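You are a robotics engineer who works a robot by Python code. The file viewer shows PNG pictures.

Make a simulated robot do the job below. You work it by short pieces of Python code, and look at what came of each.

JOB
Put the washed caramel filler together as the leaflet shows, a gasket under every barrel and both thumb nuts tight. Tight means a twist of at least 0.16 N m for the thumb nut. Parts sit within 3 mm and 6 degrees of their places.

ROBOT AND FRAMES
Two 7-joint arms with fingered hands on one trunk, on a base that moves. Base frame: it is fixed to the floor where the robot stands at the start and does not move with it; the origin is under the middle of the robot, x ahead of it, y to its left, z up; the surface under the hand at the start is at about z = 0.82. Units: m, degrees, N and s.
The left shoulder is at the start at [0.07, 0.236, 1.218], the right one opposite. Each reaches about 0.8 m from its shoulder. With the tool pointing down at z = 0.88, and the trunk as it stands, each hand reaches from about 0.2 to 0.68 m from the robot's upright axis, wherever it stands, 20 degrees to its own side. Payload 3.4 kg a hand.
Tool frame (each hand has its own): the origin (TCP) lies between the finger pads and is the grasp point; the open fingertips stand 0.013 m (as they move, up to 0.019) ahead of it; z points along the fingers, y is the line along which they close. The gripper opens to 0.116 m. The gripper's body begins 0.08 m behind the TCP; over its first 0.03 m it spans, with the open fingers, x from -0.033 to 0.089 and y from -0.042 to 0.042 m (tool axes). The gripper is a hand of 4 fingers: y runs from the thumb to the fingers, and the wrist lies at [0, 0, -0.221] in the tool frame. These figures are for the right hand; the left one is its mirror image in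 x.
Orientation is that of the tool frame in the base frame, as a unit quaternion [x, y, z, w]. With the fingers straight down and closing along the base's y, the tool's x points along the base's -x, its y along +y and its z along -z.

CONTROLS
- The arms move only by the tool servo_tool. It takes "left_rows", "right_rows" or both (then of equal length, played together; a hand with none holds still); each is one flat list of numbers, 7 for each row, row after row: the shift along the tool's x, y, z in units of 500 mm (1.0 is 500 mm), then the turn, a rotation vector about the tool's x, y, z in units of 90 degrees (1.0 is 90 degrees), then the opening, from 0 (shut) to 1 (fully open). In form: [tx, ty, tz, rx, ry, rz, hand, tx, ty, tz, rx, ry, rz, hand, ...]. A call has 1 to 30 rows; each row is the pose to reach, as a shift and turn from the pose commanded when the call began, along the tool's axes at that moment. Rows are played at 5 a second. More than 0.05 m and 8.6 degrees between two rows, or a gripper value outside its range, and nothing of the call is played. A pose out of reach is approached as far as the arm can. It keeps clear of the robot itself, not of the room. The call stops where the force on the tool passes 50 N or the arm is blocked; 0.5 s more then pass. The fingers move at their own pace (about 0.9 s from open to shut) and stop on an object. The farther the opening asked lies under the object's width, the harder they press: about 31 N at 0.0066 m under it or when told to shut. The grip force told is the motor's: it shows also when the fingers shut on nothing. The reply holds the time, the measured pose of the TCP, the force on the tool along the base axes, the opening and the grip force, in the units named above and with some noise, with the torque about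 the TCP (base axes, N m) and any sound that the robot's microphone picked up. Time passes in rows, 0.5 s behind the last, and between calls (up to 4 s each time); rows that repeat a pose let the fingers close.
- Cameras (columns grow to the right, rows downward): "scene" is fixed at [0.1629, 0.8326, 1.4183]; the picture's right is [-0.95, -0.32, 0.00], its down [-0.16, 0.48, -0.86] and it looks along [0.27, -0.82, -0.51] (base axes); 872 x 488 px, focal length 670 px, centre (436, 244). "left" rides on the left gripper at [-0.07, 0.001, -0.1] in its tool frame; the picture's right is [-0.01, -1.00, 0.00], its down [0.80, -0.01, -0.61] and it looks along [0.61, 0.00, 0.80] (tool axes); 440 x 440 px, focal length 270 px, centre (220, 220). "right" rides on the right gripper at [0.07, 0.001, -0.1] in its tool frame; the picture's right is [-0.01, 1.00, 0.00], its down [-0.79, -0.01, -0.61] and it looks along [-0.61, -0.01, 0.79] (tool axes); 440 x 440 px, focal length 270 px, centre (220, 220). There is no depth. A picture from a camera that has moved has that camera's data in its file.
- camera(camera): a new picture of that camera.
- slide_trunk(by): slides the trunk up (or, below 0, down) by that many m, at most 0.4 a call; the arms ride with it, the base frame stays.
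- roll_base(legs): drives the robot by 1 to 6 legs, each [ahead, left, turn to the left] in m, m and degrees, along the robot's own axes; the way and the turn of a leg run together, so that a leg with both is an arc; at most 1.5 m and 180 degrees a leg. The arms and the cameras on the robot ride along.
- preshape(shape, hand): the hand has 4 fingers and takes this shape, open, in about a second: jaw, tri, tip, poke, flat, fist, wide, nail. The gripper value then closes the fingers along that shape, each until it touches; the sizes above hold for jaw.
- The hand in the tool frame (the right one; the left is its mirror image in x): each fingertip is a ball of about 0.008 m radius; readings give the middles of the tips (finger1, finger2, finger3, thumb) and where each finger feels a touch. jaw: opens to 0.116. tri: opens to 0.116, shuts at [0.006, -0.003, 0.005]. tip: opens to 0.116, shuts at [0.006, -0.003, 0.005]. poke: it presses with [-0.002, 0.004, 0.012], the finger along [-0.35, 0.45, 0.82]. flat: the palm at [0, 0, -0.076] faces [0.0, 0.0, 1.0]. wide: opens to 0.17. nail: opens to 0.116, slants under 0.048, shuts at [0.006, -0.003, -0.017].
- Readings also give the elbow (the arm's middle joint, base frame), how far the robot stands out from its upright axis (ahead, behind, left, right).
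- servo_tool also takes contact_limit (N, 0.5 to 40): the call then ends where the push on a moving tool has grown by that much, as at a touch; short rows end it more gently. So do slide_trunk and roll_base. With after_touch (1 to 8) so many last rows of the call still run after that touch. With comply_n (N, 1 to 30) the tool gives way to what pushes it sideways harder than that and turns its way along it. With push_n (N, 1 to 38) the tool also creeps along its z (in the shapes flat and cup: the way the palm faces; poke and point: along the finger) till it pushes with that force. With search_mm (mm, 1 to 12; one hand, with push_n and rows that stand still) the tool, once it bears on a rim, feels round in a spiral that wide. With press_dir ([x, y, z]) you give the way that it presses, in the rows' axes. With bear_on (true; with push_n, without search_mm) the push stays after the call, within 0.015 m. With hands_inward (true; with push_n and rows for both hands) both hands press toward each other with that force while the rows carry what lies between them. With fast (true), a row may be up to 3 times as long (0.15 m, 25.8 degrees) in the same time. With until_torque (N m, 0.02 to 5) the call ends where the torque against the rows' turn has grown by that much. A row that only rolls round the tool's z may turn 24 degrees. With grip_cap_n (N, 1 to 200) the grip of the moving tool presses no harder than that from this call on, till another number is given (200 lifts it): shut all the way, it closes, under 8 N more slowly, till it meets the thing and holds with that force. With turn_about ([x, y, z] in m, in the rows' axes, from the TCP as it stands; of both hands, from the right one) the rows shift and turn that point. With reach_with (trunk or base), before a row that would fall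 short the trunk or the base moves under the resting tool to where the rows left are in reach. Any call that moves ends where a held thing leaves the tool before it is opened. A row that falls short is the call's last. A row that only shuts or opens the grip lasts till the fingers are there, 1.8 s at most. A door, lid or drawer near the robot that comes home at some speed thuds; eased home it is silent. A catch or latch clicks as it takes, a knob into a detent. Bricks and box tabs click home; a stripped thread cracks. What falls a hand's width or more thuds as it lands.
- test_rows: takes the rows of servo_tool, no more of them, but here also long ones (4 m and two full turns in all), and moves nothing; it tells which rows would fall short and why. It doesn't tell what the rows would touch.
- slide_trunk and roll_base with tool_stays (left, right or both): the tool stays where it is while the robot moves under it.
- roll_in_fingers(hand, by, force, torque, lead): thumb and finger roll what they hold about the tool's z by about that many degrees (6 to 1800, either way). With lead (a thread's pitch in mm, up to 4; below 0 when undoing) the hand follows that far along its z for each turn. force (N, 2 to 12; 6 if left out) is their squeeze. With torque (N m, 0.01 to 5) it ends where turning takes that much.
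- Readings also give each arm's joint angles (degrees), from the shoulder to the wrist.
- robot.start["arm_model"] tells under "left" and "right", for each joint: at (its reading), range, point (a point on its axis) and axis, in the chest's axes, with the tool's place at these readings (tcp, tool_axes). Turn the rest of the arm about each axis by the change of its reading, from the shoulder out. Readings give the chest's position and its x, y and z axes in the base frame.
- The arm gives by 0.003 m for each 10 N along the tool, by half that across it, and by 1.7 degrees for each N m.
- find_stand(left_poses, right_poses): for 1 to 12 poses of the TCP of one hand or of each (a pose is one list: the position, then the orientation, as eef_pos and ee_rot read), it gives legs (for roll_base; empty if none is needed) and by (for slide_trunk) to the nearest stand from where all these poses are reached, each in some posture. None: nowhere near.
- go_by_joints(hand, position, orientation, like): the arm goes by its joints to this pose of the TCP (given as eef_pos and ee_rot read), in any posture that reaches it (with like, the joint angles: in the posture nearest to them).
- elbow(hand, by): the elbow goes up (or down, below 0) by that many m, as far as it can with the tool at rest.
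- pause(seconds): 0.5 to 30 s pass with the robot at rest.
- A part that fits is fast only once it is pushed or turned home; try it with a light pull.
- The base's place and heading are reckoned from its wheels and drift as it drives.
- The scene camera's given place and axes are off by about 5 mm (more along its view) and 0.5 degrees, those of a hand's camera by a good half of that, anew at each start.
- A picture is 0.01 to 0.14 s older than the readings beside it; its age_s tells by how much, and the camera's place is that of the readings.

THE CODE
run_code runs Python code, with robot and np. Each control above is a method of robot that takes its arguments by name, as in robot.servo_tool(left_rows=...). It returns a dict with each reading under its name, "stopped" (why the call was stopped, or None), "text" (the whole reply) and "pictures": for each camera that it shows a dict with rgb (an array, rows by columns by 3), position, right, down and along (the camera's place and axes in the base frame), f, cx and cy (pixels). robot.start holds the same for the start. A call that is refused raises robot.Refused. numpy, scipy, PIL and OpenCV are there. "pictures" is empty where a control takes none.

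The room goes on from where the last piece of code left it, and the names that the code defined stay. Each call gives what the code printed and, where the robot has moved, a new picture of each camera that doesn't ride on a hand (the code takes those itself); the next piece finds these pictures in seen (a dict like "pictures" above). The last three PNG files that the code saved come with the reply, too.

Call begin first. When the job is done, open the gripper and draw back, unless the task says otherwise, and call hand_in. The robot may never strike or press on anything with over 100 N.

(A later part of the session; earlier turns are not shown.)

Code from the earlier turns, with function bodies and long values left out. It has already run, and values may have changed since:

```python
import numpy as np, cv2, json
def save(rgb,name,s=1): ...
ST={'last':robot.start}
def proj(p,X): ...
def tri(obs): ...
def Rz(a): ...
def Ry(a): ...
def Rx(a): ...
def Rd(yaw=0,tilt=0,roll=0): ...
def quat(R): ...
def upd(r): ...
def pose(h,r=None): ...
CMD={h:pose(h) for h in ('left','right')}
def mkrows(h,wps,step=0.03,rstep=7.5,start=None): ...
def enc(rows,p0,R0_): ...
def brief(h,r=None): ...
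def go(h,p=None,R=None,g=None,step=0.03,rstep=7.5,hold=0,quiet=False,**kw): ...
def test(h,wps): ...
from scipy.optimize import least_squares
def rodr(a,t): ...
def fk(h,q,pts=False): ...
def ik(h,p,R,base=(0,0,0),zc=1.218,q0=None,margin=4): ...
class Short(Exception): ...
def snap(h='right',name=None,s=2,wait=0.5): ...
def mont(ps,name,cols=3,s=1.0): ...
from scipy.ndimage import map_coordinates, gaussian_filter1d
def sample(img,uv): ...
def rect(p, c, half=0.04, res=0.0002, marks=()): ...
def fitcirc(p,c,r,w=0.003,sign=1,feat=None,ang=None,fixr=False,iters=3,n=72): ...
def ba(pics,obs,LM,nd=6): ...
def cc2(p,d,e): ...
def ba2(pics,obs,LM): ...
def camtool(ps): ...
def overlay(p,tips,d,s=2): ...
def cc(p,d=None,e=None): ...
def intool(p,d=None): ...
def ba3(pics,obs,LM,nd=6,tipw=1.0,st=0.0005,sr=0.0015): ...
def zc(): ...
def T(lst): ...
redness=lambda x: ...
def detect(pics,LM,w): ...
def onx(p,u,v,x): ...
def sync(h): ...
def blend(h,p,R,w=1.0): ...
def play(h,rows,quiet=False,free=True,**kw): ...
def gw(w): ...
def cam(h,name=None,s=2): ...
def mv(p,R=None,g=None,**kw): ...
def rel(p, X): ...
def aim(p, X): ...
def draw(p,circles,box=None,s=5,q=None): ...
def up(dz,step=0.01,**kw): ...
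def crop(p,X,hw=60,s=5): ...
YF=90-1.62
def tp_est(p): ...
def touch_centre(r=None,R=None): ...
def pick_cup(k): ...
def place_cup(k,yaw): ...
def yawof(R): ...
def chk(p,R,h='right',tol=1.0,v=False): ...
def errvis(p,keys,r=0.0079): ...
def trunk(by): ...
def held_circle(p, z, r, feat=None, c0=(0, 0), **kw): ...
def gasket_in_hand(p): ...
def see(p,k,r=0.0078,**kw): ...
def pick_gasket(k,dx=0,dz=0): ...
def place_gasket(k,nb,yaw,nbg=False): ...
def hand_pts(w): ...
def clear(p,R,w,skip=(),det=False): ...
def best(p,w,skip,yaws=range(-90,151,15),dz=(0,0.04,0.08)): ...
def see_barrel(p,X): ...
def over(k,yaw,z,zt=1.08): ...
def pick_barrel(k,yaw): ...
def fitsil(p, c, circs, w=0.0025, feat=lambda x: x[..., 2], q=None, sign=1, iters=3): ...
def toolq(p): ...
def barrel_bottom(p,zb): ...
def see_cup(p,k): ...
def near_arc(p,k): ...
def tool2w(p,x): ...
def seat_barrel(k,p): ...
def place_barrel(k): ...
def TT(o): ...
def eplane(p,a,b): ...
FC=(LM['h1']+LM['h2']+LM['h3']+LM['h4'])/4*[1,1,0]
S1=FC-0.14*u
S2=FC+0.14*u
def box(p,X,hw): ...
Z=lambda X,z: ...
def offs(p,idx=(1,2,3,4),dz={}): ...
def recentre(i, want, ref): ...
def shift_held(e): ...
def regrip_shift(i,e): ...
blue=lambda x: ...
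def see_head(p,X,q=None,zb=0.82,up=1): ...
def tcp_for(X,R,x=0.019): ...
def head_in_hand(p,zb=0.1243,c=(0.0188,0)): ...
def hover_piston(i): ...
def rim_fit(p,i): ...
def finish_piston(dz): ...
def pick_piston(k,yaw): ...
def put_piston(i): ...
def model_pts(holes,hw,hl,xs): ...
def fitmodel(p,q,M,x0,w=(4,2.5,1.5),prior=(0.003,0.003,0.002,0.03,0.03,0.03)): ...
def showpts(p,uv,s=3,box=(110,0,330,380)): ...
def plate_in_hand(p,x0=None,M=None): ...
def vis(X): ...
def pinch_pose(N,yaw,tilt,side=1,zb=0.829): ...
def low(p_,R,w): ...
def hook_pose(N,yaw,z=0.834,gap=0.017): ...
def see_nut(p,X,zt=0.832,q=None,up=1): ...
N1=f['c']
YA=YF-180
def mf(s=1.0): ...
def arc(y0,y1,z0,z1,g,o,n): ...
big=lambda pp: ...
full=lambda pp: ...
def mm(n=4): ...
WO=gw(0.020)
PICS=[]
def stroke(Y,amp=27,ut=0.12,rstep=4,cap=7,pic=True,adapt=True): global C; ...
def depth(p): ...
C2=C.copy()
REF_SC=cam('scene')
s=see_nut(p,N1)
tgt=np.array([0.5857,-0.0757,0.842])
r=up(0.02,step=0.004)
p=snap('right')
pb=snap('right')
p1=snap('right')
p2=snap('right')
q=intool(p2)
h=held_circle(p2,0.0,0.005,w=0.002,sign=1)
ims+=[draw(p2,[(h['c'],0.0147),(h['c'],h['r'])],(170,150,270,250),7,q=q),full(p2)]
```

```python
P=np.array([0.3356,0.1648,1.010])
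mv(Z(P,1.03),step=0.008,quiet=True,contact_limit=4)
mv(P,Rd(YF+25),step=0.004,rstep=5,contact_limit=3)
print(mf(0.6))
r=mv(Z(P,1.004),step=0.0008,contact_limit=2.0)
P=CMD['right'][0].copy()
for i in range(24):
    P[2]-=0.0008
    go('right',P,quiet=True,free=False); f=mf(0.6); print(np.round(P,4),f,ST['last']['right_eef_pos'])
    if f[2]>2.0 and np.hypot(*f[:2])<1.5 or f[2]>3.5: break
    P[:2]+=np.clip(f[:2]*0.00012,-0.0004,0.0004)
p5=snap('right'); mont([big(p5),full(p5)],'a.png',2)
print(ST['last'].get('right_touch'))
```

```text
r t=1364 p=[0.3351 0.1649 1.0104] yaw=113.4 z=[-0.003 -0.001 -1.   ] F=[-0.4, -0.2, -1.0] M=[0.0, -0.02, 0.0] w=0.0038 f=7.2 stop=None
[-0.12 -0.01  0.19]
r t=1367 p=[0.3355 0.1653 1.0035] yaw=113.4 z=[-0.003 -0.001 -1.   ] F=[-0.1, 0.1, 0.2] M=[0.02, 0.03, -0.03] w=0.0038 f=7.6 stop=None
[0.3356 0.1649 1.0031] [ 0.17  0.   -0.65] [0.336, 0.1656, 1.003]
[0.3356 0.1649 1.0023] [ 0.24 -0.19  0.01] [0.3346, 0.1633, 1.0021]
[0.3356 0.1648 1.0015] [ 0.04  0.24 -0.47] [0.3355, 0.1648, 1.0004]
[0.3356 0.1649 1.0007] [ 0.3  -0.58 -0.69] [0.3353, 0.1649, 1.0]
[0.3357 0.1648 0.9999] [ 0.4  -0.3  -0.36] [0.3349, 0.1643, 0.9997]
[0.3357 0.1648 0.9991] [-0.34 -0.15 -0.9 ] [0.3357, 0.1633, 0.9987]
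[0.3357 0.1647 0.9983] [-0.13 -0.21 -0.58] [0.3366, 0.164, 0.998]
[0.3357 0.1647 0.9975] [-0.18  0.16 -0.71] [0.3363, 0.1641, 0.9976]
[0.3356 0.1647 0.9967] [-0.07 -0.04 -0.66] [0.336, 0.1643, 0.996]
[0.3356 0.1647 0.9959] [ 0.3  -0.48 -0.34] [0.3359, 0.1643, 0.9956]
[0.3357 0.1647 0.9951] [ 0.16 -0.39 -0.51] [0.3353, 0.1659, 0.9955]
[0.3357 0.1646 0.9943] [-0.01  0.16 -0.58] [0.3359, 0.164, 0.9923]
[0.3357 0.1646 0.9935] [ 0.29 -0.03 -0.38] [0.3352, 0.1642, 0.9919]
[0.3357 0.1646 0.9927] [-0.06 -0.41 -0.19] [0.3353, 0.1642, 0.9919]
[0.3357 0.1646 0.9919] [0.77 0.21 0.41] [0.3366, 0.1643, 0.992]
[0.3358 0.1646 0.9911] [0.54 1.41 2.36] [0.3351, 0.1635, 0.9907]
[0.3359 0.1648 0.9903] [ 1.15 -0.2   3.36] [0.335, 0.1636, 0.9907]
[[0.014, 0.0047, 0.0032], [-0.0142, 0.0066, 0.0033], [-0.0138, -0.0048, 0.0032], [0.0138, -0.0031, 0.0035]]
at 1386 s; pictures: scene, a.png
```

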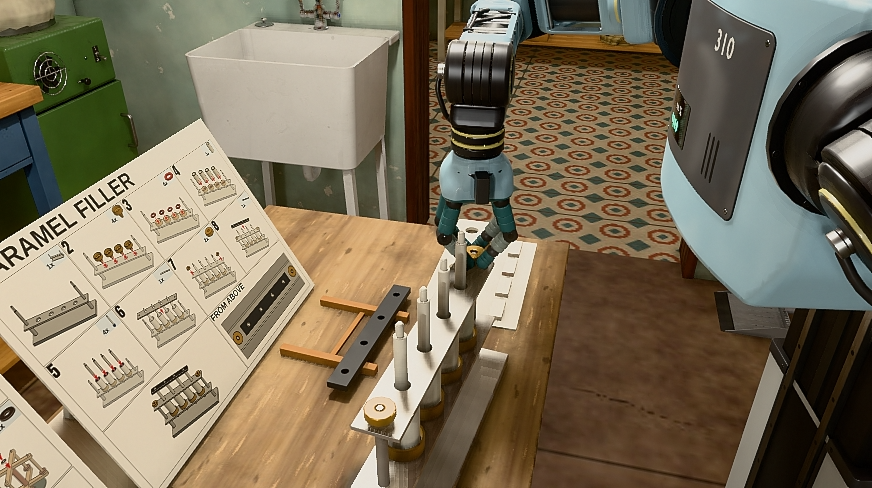

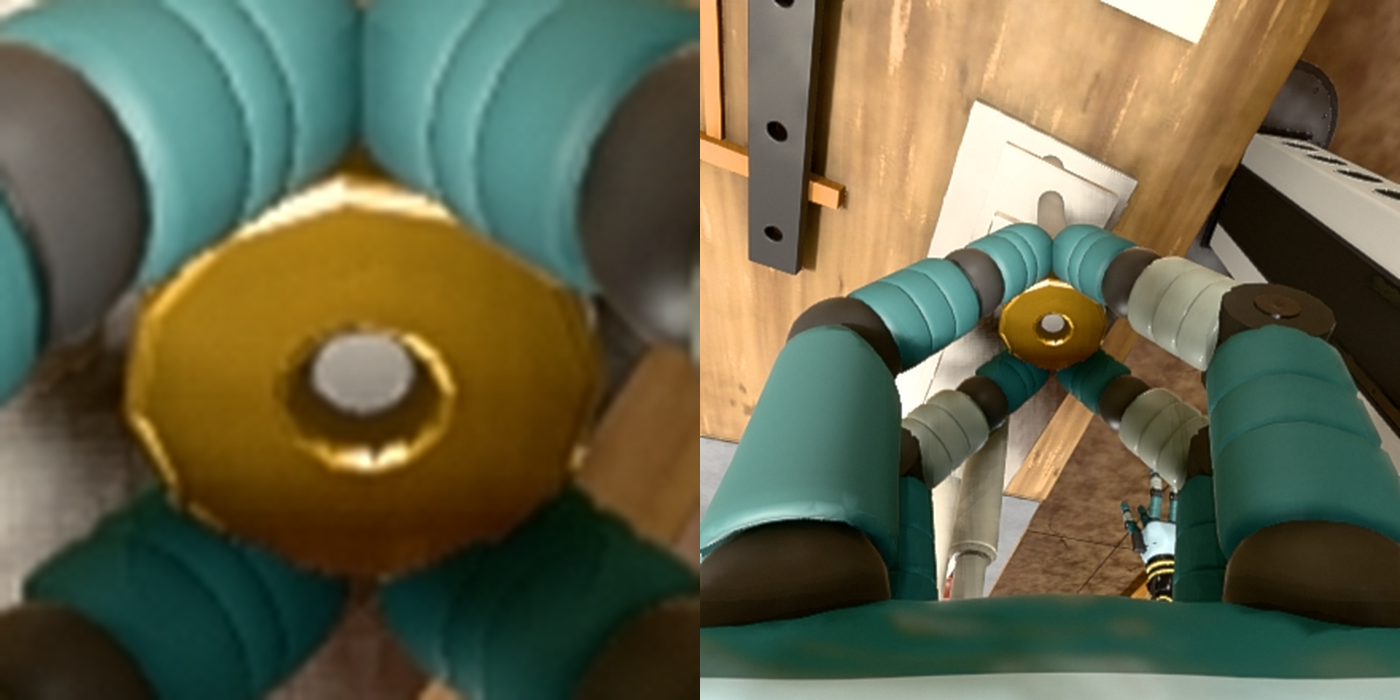

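```python
P=CMD['right'][0].copy()
r=go('right',P,Rd(YF-27),g=0,rstep=3,until_torque=0.15,free=False); print(mm(3),r.get('right_touch'))
for dz in (0.0015,0.0025,0.0035,0.0015):
    r=go('right',P+[0,0,dz],quiet=True,free=False); print(dz,mf(0.8),ST['last']['right_eef_pos'])
go('right',g=gw(0.024),hold=4,quiet=True,free=False)
go('right',P+[0,0,0.002],Rd(YF),rstep=7,quiet=True,contact_limit=4)
r=go('right',Z(CMD['right'][0],0.982),step=0.0006,contact_limit=1.5)
print(CMD['right'][0],mf(0.6),ST['last'].get('right_touch'))
ZP1=CMD['right'][0][2]
up(0.0015,quiet=True)
p8=snap('right'); print(depth(p8)); mont([big(p8),full(p8)],'a.png',2)
```

```text
r t=1390 p=[0.3354 0.1636 0.9907] yaw=61.7 z=[-0.003 -0.002 -1.   ] F=[-1.7, -1.7, 2.0] M=[0.0, -0.01, 0.01] w=0.0045 f=6.9 stop=None
(array([-1.14, -1.07,  1.39]), array([0.013, 0.01 , 0.017])) [[0.0138, 0.0042, 0.0031], [-0.0139, 0.0057, 0.0027], [-0.0136, -0.0051, 0.0028], [0.0146, -0.0042, 0.0043]]
0.0015 [-1.53 -1.14 -1.54] [0.3355, 0.1636, 0.9911]
0.0025 [-1.94 -0.87 -1.89] [0.3355, 0.1636, 0.9911]
0.0035 [-2.45 -1.15 -4.88] [0.3363, 0.1639, 0.9919]
0.0015 [-1.79 -1.05 -0.6 ] [0.3363, 0.1639, 0.9914]
r t=1401 p=[0.3347 0.1646 0.9867] yaw=88.4 z=[-0.001  0.001 -1.   ] F=[0.5, 0.6, 0.6] M=[0.03, -0.03, -0.01] w=0.0246 f=0.1 stop=stopped in row 11 (right hand): the force on the tool changed by as much as was asked; the commanded pose now lies on the row's line, as far along as the tool got
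[0.3357 0.1647 0.9867] [-0.04  0.05  0.5 ] [None, [-0.0186, 0.0211, 0.0137], None, None]
(array([2.15, 2.04]), array([-0.61, -1.38]), 0.7638888888888888, 0.4861111111111111)
at 1403 s; pictures: scene, a.png
```

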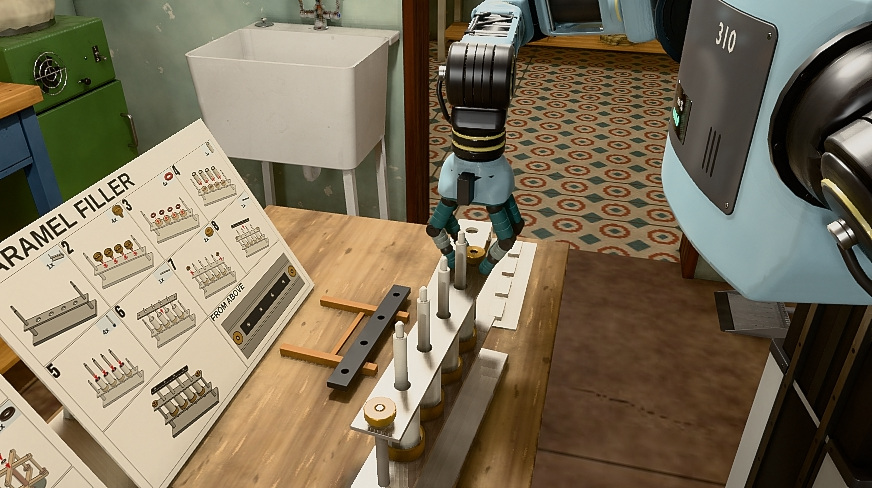

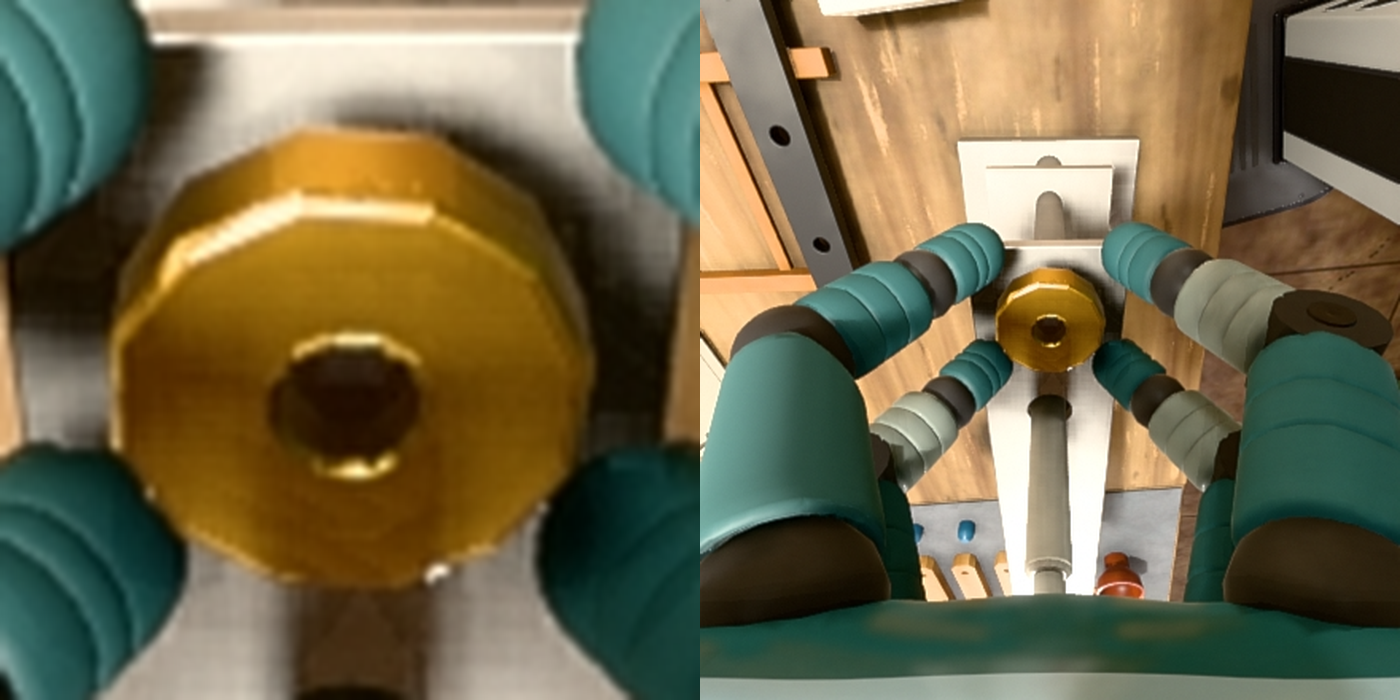

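```python
C=np.array([0.3360,0.1646,0.9882])
for i in range(16):
    st,mb=stroke(YF,ut=0.10,rstep=4,pic=(i%5==0))
    if st or abs(mb[2])>0.09: break
mont([big(pp) for pp in PICS[-8::2]],'a.png',2)
```

```text
C=[0.336  0.1646 0.9882] open=[-0.5 -0.1  0.2] closed=[-0.13  1.26  0.07] end=[ 0.64 -0.47  0.46] M=[ 0.01  -0.013  0.017] turned=54 shear=0.6 touches=4 stop=False
C=[0.336  0.1647 0.9882] open=[-0.2 -0.3 -0.1] closed=[-0.2   0.89 -0.35] end=[-1.64 -1.06  0.04] M=[0.007 0.007 0.023] turned=54 shear=-0.2 touches=4 stop=False
C=[0.3359 0.1646 0.9882] open=[-0.2  0.   0.3] closed=[-1.14  0.45  0.41] end=[ 0.74 -0.42 -0.08] M=[ 0.01  -0.01   0.057] turned=54 shear=0.6 touches=4 stop=False
C=[0.3359 0.1646 0.9882] open=[0.  0.4 0.1] closed=[ 1.3   0.18 -0.33] end=[-1.75 -1.06  0.04] M=[0.01  0.017 0.023] turned=54 shear=-0.2 touches=4 stop=False
C=[0.3359 0.1646 0.9882] open=[ 0.7  0.4 -0.6] closed=[-1.12  1.29  0.13] end=[-0.38 -0.25  0.16] M=[-0.01   0.017  0.02 ] turned=54 shear=0.3 touches=4 stop=False
C=[0.3358 0.1647 0.9882] open=[-0.6  0.4 -0.1] closed=[-0.28  0.19  0.31] end=[0.16 2.09 0.05] M=[-0.007 -0.003  0.027] turned=54 shear=0.4 touches=4 stop=False
C=[0.3358 0.1648 0.9882] open=[0.2 0.2 0.1] closed=[-0.6  -0.47  0.26] end=[ 0.5  -0.18  0.28] M=[0.02  0.027 0.057] turned=54 shear=-0.2 touches=4 stop=False
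C=[0.3357 0.1648 0.9882] open=[-0.1  0.6 -0.5] closed=[0.06 0.16 0.27] end=[-1.53 -1.25 -0.03] M=[0.037 0.01  0.033] turned=54 shear=0.2 touches=4 stop=False
C=[0.3357 0.1647 0.9882] open=[ 0.3 -0.9 -0.5] closed=[-1.   -0.48 -0.13] end=[-1.62 -0.83  0.06] M=[ 0.01  -0.003  0.027] turned=54 shear=-0.3 touches=4 stop=False
C=[0.3355 0.1646 0.9882] open=[-0.6  0.  -0.7] closed=[0.7  0.9  0.11] end=[ 0.16  1.72 -0.07] M=[0.007 0.023 0.017] turned=54 shear=0.9 touches=4 stop=False
C=[0.3355 0.1648 0.9882] open=[ 1.2 -0.6  0.1] closed=[-1.38 -0.11  0.57] end=[ 0.52 -0.09  0.06] M=[ 0.023 -0.017  0.047] turned=54 shear=-0.3 touches=4 stop=False
C=[0.3355 0.1648 0.9882] open=[0.4 0.2 0.6] closed=[-2.05 -0.48 -0.27] end=[-1.95 -0.25  0.01] M=[0.013 0.027 0.023] turned=54 shear=0.5 touches=4 stop=False
C=[0.3352 0.1647 0.9882] open=[0.6 0.5 0.6] closed=[-0.84  0.02 -0.12] end=[-0.67  2.15  0.08] M=[0.003 0.017 0.033] turned=54 shear=0.4 touches=4 stop=False
C=[0.3351 0.1649 0.9882] open=[-0.8  0.4  0.1] closed=[ 0.7   0.12 -0.23] end=[-0.04  0.14 -2.38] M=[-0.017  0.003  0.017] turned=54 shear=-0.4 touches=4 stop=False
C=[0.3352 0.1649 0.9882] open=[-0.1  0.6  0. ] closed=[-0.99  1.77  0.42] end=[-0.28  2.49 -0.14] M=[0.037 0.01  0.02 ] turned=54 shear=0.8 touches=4 stop=False
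C=[0.3351 0.1651 0.9882] open=[-0.8 -0.3 -0.7] closed=[ 0.54 -0.42  0.15] end=[-1.54 -0.6   0.14] M=[0.023 0.02  0.053] turned=54 shear=0.0 touches=4 stop=False
at 1585 s; pictures: scene, a.png
```

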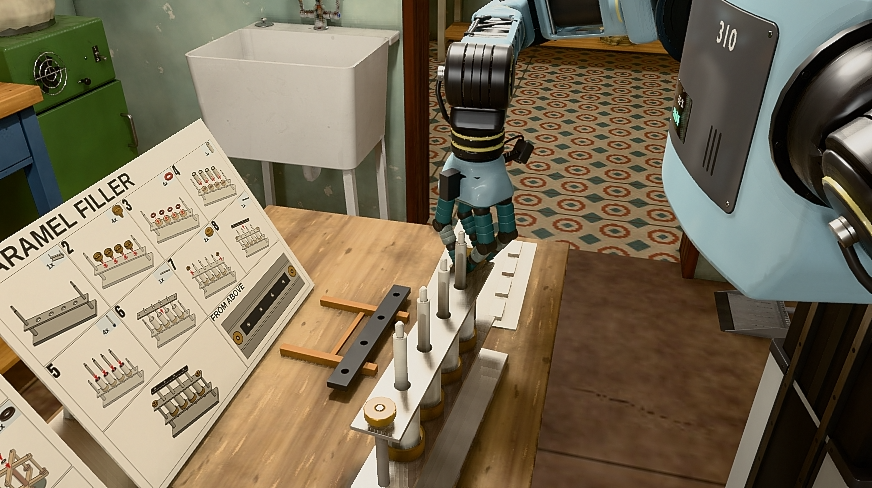

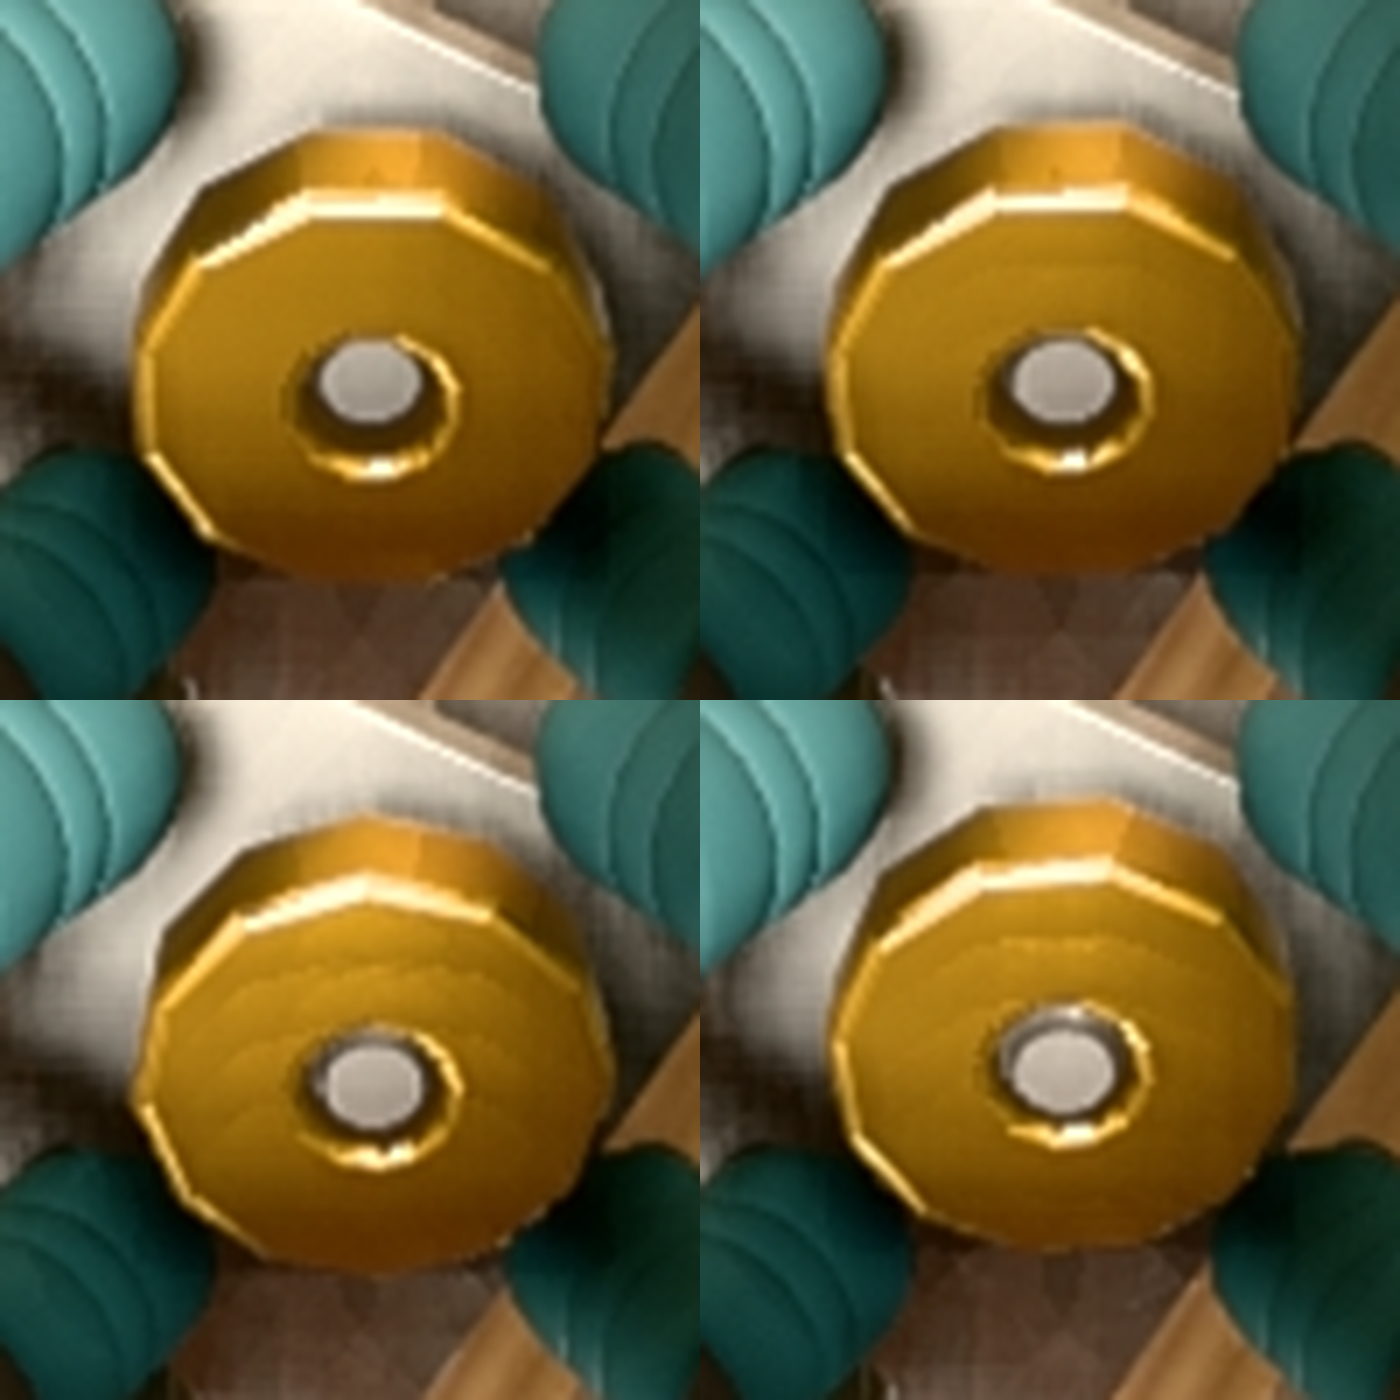

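```python
def edge_y(ps):
    # subpixel row of the plate's near end edge in the scene picture
    I=ps['rgb'].astype(float).mean(-1); out=[]
    for u in (356,360,364,368,396,399):
        v0=int(428+(u-352)*0.27); col=I[v0-6:v0+8,u-1:u+2].mean(1); g=-np.diff(col); k=g.argmax(); w=np.clip(g[max(k-1,0):k+2],0,None); out.append(v0-6+(np.arange(max(k-1,0),max(k-1,0)+len(w))*w).sum()/w.sum())
    return np.round(out,2)
print(edge_y(REF_SC),edge_y(cam('scene')))
for i in range(8):
    st,mb=stroke(YF,ut=0.09,rstep=3,pic=True)
    pp=PICS[-1]
    e=edge_y(cam('scene'))-edge_y(REF_SC); print('   lift px',np.round(e,2))
    if st or abs(mb[2])>0.08 or np.median(e)<-0.4: break
save(big(pp),'a.png',1)
```

```text
[426.96 428.07 429.1  431.08 438.19 438.65] [426.95 428.07 429.1  431.08 438.23 438.54]
C=[0.335  0.1651 0.9882] open=[-0.3  0.1  1.1] closed=[-1.43 -0.35  0.14] end=[-0.03 -0.16 -2.18] M=[-0.003 -0.01   0.047] turned=54 shear=0.5 touches=4 stop=False
   lift px [ 0.    0.    0.   -0.02  0.03 -0.11]
C=[0.3349 0.165  0.9882] open=[ 0.3 -1.4 -0.8] closed=[-0.98 -0.51 -0.14] end=[-0.51  2.42  0.25] M=[0.033 0.003 0.027] turned=54 shear=-0.7 touches=4 stop=False
   lift px [-0.01  0.    0.02 -0.02  0.04 -0.1 ]
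C=[0.3348 0.1652 0.9882] open=[ 0.1  0.5 -0.4] closed=[-0.14 -0.7  -0.25] end=[ 0.88 -0.18 -0.17] M=[-0.03   0.02   0.013] turned=54 shear=-0.4 touches=4 stop=False
   lift px [ 0.    0.    0.01 -0.01  0.03 -0.1 ]
C=[0.3349 0.1651 0.9882] open=[ 0.8  0.3 -0.6] closed=[-0.17 -0.82  0.26] end=[-0.42  2.14  0.03] M=[0.017 0.017 0.017] turned=54 shear=0.5 touches=4 stop=False
   lift px [-0.01  0.    0.02 -0.01  0.03 -0.1 ]
C=[0.3348 0.1652 0.9882] open=[ 0.1  0.2 -1.4] closed=[ 0.2  -0.25  0.47] end=[-0.22  1.67  0.13] M=[0.037 0.023 0.047] turned=54 shear=-0.7 touches=4 stop=False
   lift px [ 0.    0.01  0.02 -0.02  0.03 -0.1 ]
C=[0.3348 0.1653 0.9882] open=[ 0.1 -0.2 -0.5] closed=[ 0.68 -0.25 -0.21] end=[ 0.12 -3.36 -0.03] M=[-0.04  0.01  0.02] turned=54 shear=0.3 touches=4 stop=False
   lift px [ 0.    0.    0.01 -0.01  0.04 -0.1 ]
C=[0.3349 0.1651 0.9882] open=[ 0.3 -0.1  0. ] closed=[-0.02  1.79  0.1 ] end=[0.57 0.02 0.1 ] M=[-0.01  -0.007  0.037] turned=54 shear=0.5 touches=4 stop=False
   lift px [ 0.    0.    0.01 -0.02  0.03 -0.1 ]
C=[0.3349 0.1652 0.9882] open=[-0.4 -0.6  0.4] closed=[ 1.18 -0.45  0.32] end=[ 0.21 -0.15 -1.58] M=[-0.013 -0.02   0.03 ] turned=54 shear=-0.4 touches=4 stop=False
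   lift px [-0.01  0.    0.03 -0.02  0.03 -0.1 ]
at 1687 s; pictures: scene, a.png
```

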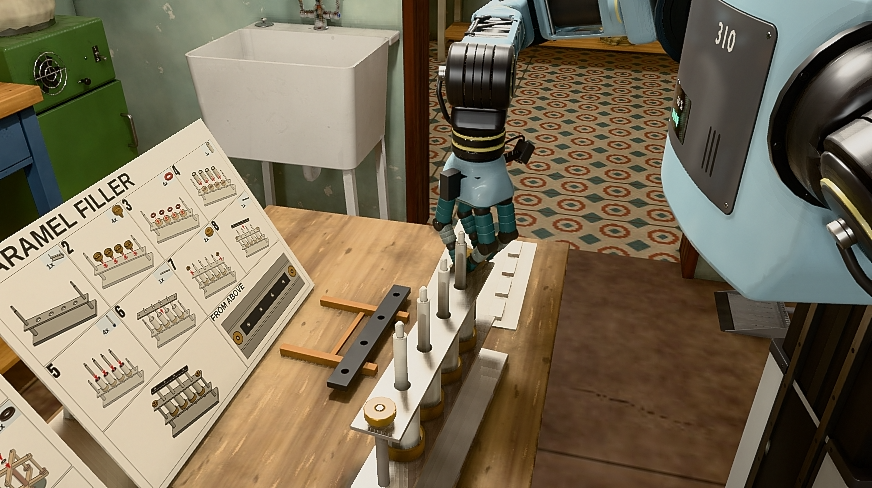

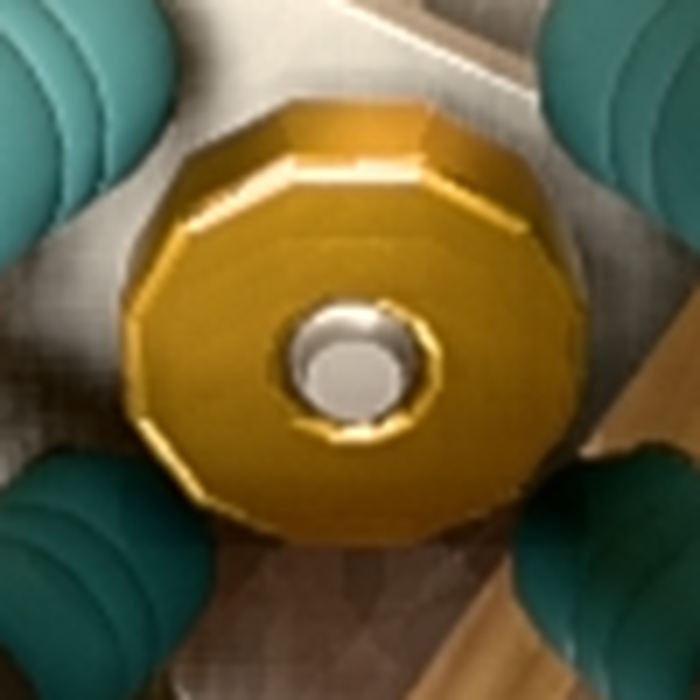

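```python
C[2]=0.9878
for i in range(10):
    st,mb=stroke(YF,ut=0.09,rstep=3,pic=True)
    pp=PICS[-1]
    e=edge_y(cam('scene'))-edge_y(REF_SC); print('   lift px',np.round(e,2))
    if st or abs(mb[2])>0.08 or np.median(e)<-0.4: break
save(big(pp),'a.png',1)
```

```text
C=[0.335  0.1651 0.9878] open=[-0.2 -0.4 -0.1] closed=[-0.07 -0.74 -0.08] end=[ 0.89 -0.16  0.7 ] M=[0.003 0.003 0.02 ] turned=54 shear=0.6 touches=4 stop=False
   lift px [-0.02  0.    0.01 -0.04  0.03 -0.11]
C=[0.3351 0.1651 0.9878] open=[-0.8  0.3  0.4] closed=[ 1.13 -0.27 -0.21] end=[ 0.98 -0.12  0.19] M=[ 0.03 -0.03  0.04] turned=54 shear=-0.6 touches=4 stop=False
   lift px [-0.01  0.   -0.02  0.    0.04 -0.11]
C=[0.3352 0.1651 0.9878] open=[-0.7  0.6 -0.1] closed=[-0.76  0.71  0.46] end=[-0.32  0.54 -2.38] M=[-0.     0.01   0.027] turned=54 shear=0.4 touches=4 stop=False
   lift px [ 0.    0.    0.    0.    0.04 -0.11]
C=[0.3351 0.1651 0.9878] open=[ 0.5 -0.2  0. ] closed=[-0.79 -0.14 -0.34] end=[ 0.19  0.02 -0.04] M=[ 0.003 -0.017  0.023] turned=54 shear=-0.8 touches=4 stop=False
   lift px [-0.01  0.01  0.01 -0.03  0.03 -0.11]
r t=1748 p=[0.3342 0.1643 0.9873] yaw=87.4 z=[-0.003 -0.003 -1.   ] F=[0.9, 0.0, -0.8] M=[0.01, -0.01, 0.08] w=0.0008 f=6.9 stop=stopped in row 11 (right hand): the torque grew by the amount asked; the commanded pose is now the measured one
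C=[0.3351 0.1651 0.9878] open=[-0.3  0.  -0.9] closed=[0.14 0.12 0.1 ] end=[ 1.01 -0.2   0.12] M=[-0.01  -0.023  0.09 ] turned=28 shear=-0.5 touches=4 stop=True
   lift px [ 0.    0.    0.05 -0.02  0.03 -0.1 ]
at 1749 s; pictures: scene, a.png
```

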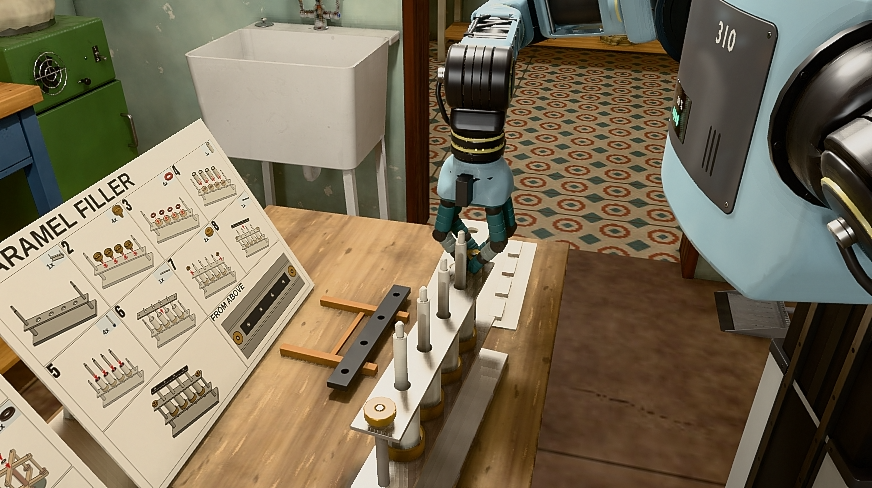

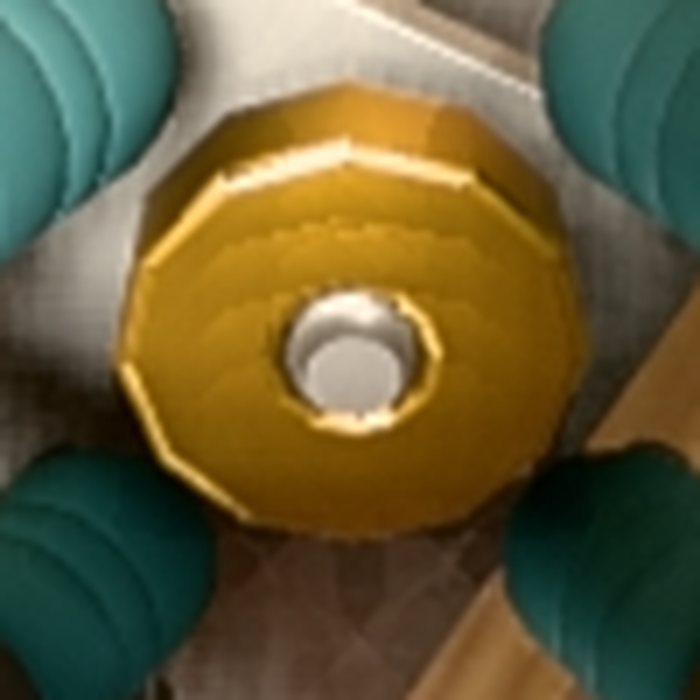

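```python
C1=C.copy()
def leave(Y):
    go('right',g=gw(0.024),hold=3,quiet=True,free=False)
    go('right',C+[0,0,0.002],Rd(Y),rstep=7,quiet=True,contact_limit=4)
    go('right',Z(C,1.03),step=0.006,quiet=True,contact_limit=4)
    mv(Z(C,1.10),step=0.02,quiet=True)
def arrive(S,Y):
    mv(Z(S,1.10),Rd(Y),step=0.025,quiet=True)
    mv(Z(S,1.06),step=0.02,quiet=True)
    r=mv(Z(S,1.003),step=0.006,quiet=True,contact_limit=3)
    if r['stopped']: raise Short('touch')
    p=snap('right'); return p
leave(YF)
mv(Z(FC,1.10),Rd(0),step=0.02,quiet=True)
p=arrive(C2,YA)
h=fitcirc(p,Z(S2,0.9895),0.005,w=0.002,sign=1,fixr=True); print(h,aim(p,h['c']),CMD['right'][0])
mont([big(p),full(p)],'a.png',2)
```

```text
{'c': array([0.3428, 0.444 , 0.9895]), 'r': 0.005, 'uv': array([219.9811, 188.6016]), 'inl': 0.9166666666666666} [0.3423 0.4437 0.9896] [0.3432 0.4442 1.003 ]
at 1766 s; pictures: scene, a.png
```

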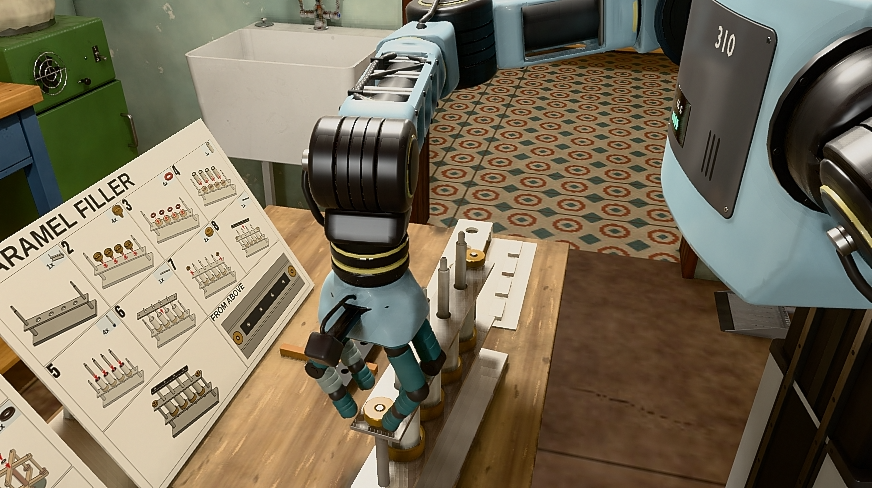

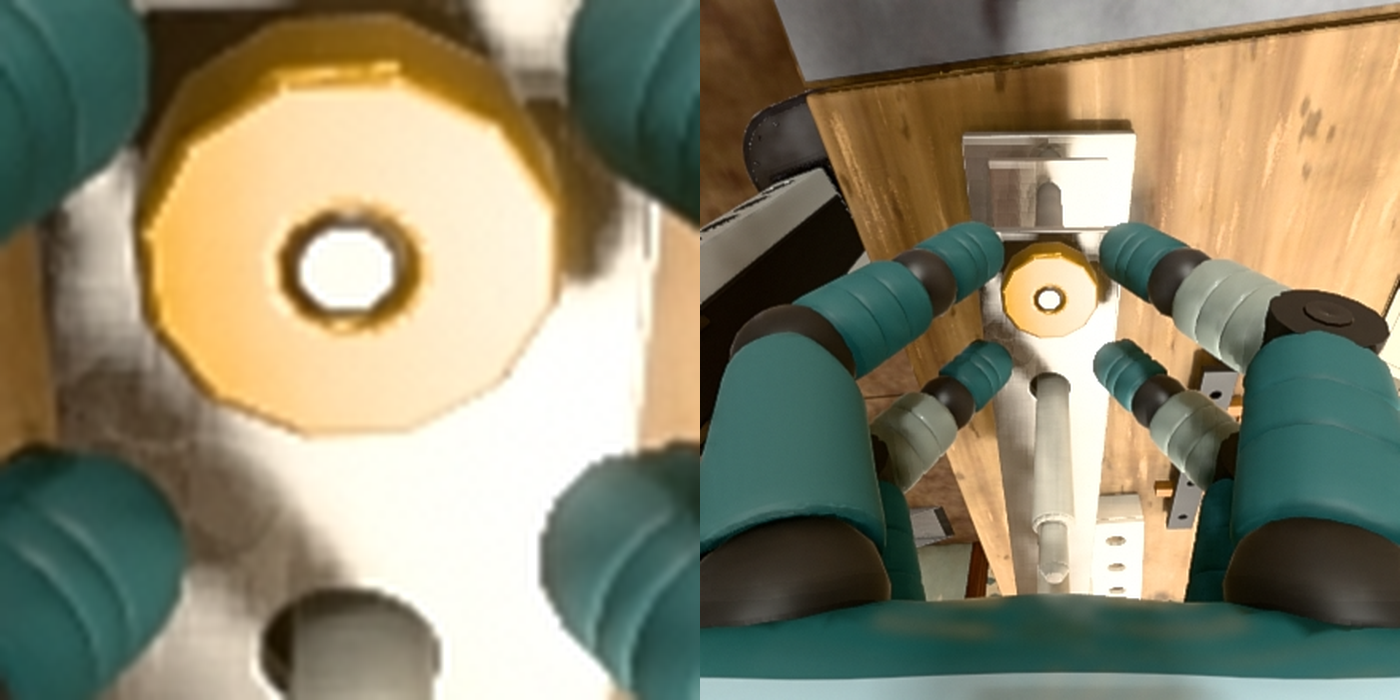

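```python
C=np.array([0.3425,0.4437,0.992])
go('right',C,step=0.003,contact_limit=2,quiet=True)
r=go('right',Z(C,0.982),step=0.0006,contact_limit=1.5,quiet=True)
C[2]=CMD['right'][0][2]+0.0012; print(C)
go('right',C,quiet=True)
for i in range(16):
    st,mb=stroke(YA,ut=0.09,rstep=3,pic=(i%4==0))
    if st or abs(mb[2])>0.08: break
save(big(snap('right')),'a.png',1)
```

```text
r t=1770 p=[0.3433 0.4427 0.9866] yaw=-91.6 z=[-0.001 -0.001 -1.   ] F=[0.4, 0.1, 2.3] M=[-0.01, 0.03, 0.0] w=0.0244 f=0.1 stop=stopped in row 11 (right hand): the force on the tool changed by as much as was asked; the commanded pose now lies on the row's line, as far along as the tool got
[0.3425 0.4437 0.9878]
C=[0.3425 0.4437 0.9878] open=[ 0.8  0.1 -0.7] closed=[-1.27  0.24 -0.17] end=[1.59 1.3  0.38] M=[-0.013  0.007  0.007] turned=54 shear=0.3 touches=4 stop=False
C=[0.3425 0.4438 0.9878] open=[-0.4 -0.1 -0.3] closed=[ 0.33 -0.49  0.07] end=[-0.47 -0.08  1.02] M=[ 0.007 -0.017  0.023] turned=54 shear=0.3 touches=4 stop=False
C=[0.3425 0.4438 0.9878] open=[-0.3  0.3  0.3] closed=[0.14 0.58 0.12] end=[-0.91 -0.5  -0.06] M=[0.007 0.013 0.02 ] turned=54 shear=0.0 touches=4 stop=False
C=[0.3425 0.4438 0.9878] open=[0.3 0.4 0.4] closed=[-0.62  0.03  0.43] end=[-0.95  2.28 -1.71] M=[ 0.033 -0.013  0.047] turned=54 shear=-0.4 touches=4 stop=False
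C=[0.3424 0.4439 0.9878] open=[-0.1  0.1  0.1] closed=[1.4  0.95 0.12] end=[1.56 3.54 0.03] M=[ 0.023 -0.017  0.03 ] turned=54 shear=0.8 touches=4 stop=False
C=[0.3426 0.4442 0.9878] open=[-0.2 -0.4  0.5] closed=[-0.72  0.44 -0.29] end=[ 1.34  0.79 -0.04] M=[-0.007  0.     0.023] turned=54 shear=0.3 touches=3 stop=False
C=[0.3426 0.4443 0.9878] open=[ 0.2 -0.5  0.1] closed=[-0.23 -1.    0.24] end=[-0.47 -0.28 -0.18] M=[ 0.023 -0.01   0.027] turned=54 shear=1.6 touches=4 stop=False
C=[0.3425 0.4442 0.9878] open=[ 0.   0.5 -0.4] closed=[-1.28 -0.03 -0.22] end=[-0.72  0.77 -0.14] M=[ 0.    -0.02   0.017] turned=54 shear=0.4 touches=4 stop=False
C=[0.3424 0.4443 0.9878] open=[ 0.2 -0.5 -0.2] closed=[-0.32 -0.42 -0.15] end=[-0.47 -0.16  0.02] M=[ 0.02  -0.023  0.04 ] turned=54 shear=1.1 touches=4 stop=False
C=[0.3424 0.4442 0.9878] open=[-0.4 -0.2  1.1] closed=[ 0.27 -0.86  0.1 ] end=[-0.27 -0.56  0.07] M=[ 0.013 -0.003  0.03 ] turned=54 shear=-0.3 touches=4 stop=False
r t=1903 p=[0.3413 0.4448 0.9877] yaw=-116.4 z=[-0.002 -0.004 -1.   ] F=[0.6, -0.4, 0.8] M=[0.07, -0.01, 0.05] w=0.0 f=6.8 stop=stopped in row 18 (right hand): the torque grew by the amount asked; the commanded pose is now the measured one
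C=[0.3424 0.4441 0.9878] open=[1.  0.1 0.4] closed=[-0.24 -1.31  0.12] end=[-0.46 -0.17 -0.02] M=[ 0.017 -0.003  0.087] turned=52 shear=0.2 touches=4 stop=True
at 1905 s; pictures: scene, a.png
```

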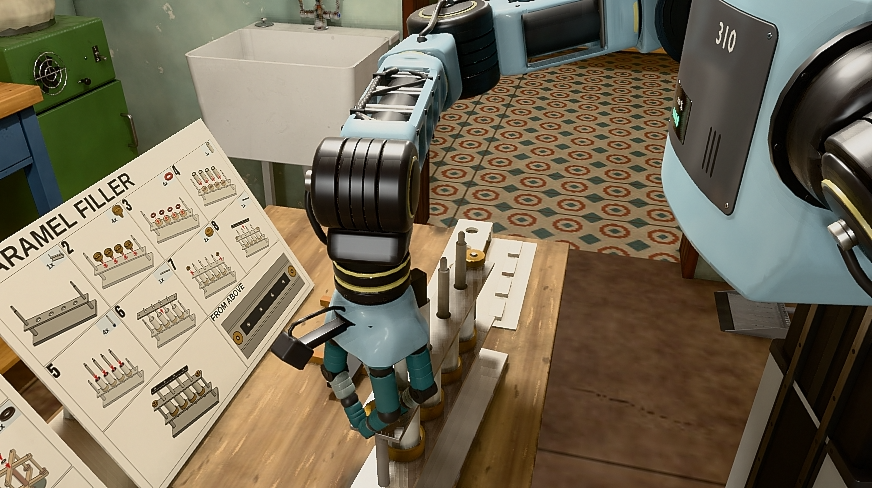

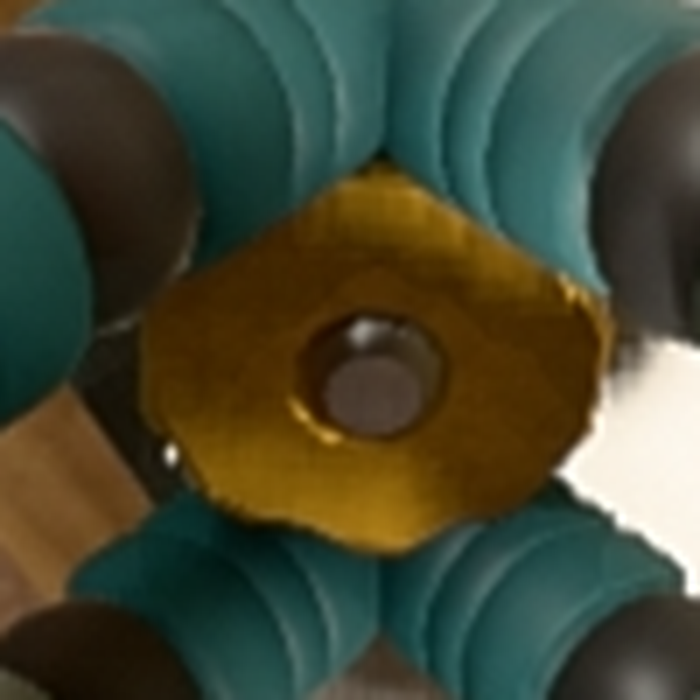

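```python
def regrip(Y,cap=9):
    go('right',g=WO,hold=3,quiet=True,free=False)
    r=go('right',C+[0,0,0.0008],Rd(Y),rstep=9,hold=1,quiet=True,free=False,contact_limit=4)
    if r['stopped']: raise Short('touch on the way back')
    go('right',C,quiet=True,free=False)
    f0,m0=mm(8); p=snap('right')
    go('right',g=0,hold=5,grip_cap_n=cap,quiet=True,free=False); f1,m1=mm(4)
    print('open',f0,m0,'closed',f1,m1); return p,m0[2]
def tighten(Y,target,dstep=3,amp=24,cap=9):
    p,m0=regrip(Y+amp,cap); y=Y+amp; log=[]
    while y>Y-27:
        y-=dstep
        r=go('right',C,Rd(y),rstep=1.0,quiet=True,free=False); f,m=mm(6); tips=np.array(ST['last']['right_fingertips'])
        print(f"{Y+amp-y:.0f} deg F={f} M={m} shear={1000*(tips[0,1]+tips[3,1]-tips[1,1]-tips[2,1])/4:.1f} n={touch_centre()[0]}")
        if m[2]>=target: return p,True
    return p,False
pA,done=tighten(YA,0.19); print(done)
```

```text
open [-0.03  0.05  0.01] [-0.008 -0.006 -0.009] closed [ 1.17  1.14 -0.14] [ 0.01 -0.01 -0.08]
3 deg F=[-0.42  2.94 -0.07] M=[ 0.027  0.003 -0.042] shear=0.1 n=4
6 deg F=[ 1.34  4.13 -0.03] M=[ 0.038 -0.01   0.005] shear=-0.1 n=4
9 deg F=[ 1.21  3.78 -0.02] M=[ 0.035 -0.015  0.032] shear=-0.2 n=4
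12 deg F=[1.7  3.94 0.13] M=[ 0.038 -0.017  0.113] shear=-0.2 n=4
15 deg F=[-0.04  3.51  0.1 ] M=[ 0.008 -0.002  0.158] shear=-0.4 n=4
18 deg F=[ 2.09  1.44 -0.08] M=[ 0.032 -0.003  0.225] shear=-1.6 n=4
True
at 1941 s; pictures: scene
```

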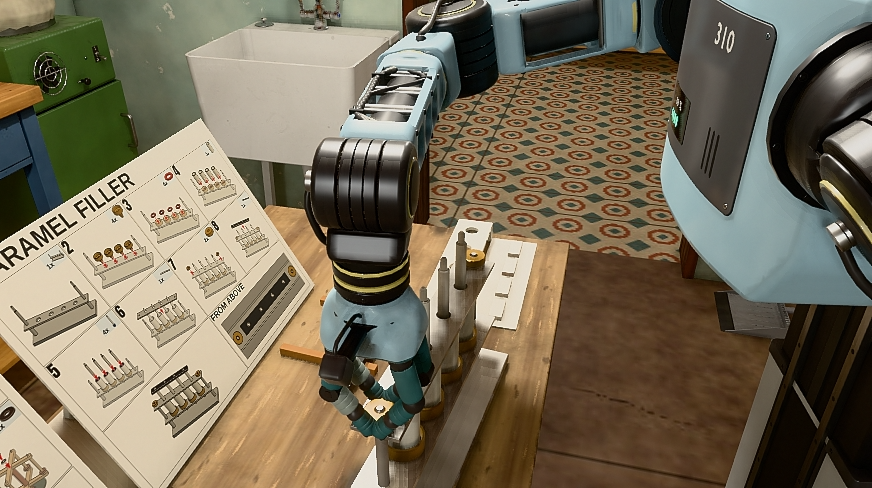

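```python
y=yawof(CMD['right'][1])
r=go('right',C,Rd(y-2),rstep=1.0,quiet=True,free=False); print(mm(8),ST['last']['right_fingertips'],ST['last'].get('right_touch'))
go('right',g=WO,hold=4,quiet=True,free=False)
go('right',C+[0,0,0.0008],Rd(YA+24),rstep=9,hold=1,quiet=True,free=False,contact_limit=4); go('right',C,quiet=True,free=False)
pB=snap('right')
def phase(p,zt=0.0005):
    q=intool(p); q2=dict(p); q2['est']=(np.zeros(3),np.eye(3)); q2['e']=None
    th=np.radians(np.arange(-75,76,1.5)); d=np.stack([np.cos(th),np.sin(th),0*th],-1); rs=np.linspace(0.012,0.0175,61)
    X=np.array([0,0,zt+0.008])+d[:,None,:]*rs[None,:,None]; I=sample(p['rgb'],proj(q,X)); I=I[...,0]-I[...,2]
    G=-gaussian_filter1d(I,2,axis=1,order=1,mode='nearest'); r=rs[G.argmax(1)]
    A=np.stack([np.ones_like(th),np.cos(th),np.sin(th),np.cos(12*th),np.sin(12*th)],1)
    s=least_squares(lambda x:(A@x-r*1000),np.r_[14.5,0,0,0,0],loss='cauchy',f_scale=0.15).x
    return round(np.degrees(np.arctan2(s[4],s[3]))/12,1),round(np.hypot(s[3],s[4]),2)
print(phase(pA),phase(pB))
mont([big(pA),big(pB)],'a.png',2)
```

```text
(array([2.37, 1.3 , 0.02]), array([ 0.019, -0.005,  0.236])) [[0.0183, 0.0028, 0.0031], [-0.019, 0.0063, 0.0031], [-0.0186, -0.0033, 0.0019], [0.0193, -0.0062, 0.0031]] [[0.0139, 0.0037, 0.0008], [-0.0142, 0.0035, 0.0031], [-0.014, -0.0024, 0.0015], [0.0141, -0.0043, 0.0031]]
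(np.float64(7.3), np.float64(0.22)) (np.float64(7.0), np.float64(0.24))
at 1950 s; pictures: scene, a.png
```

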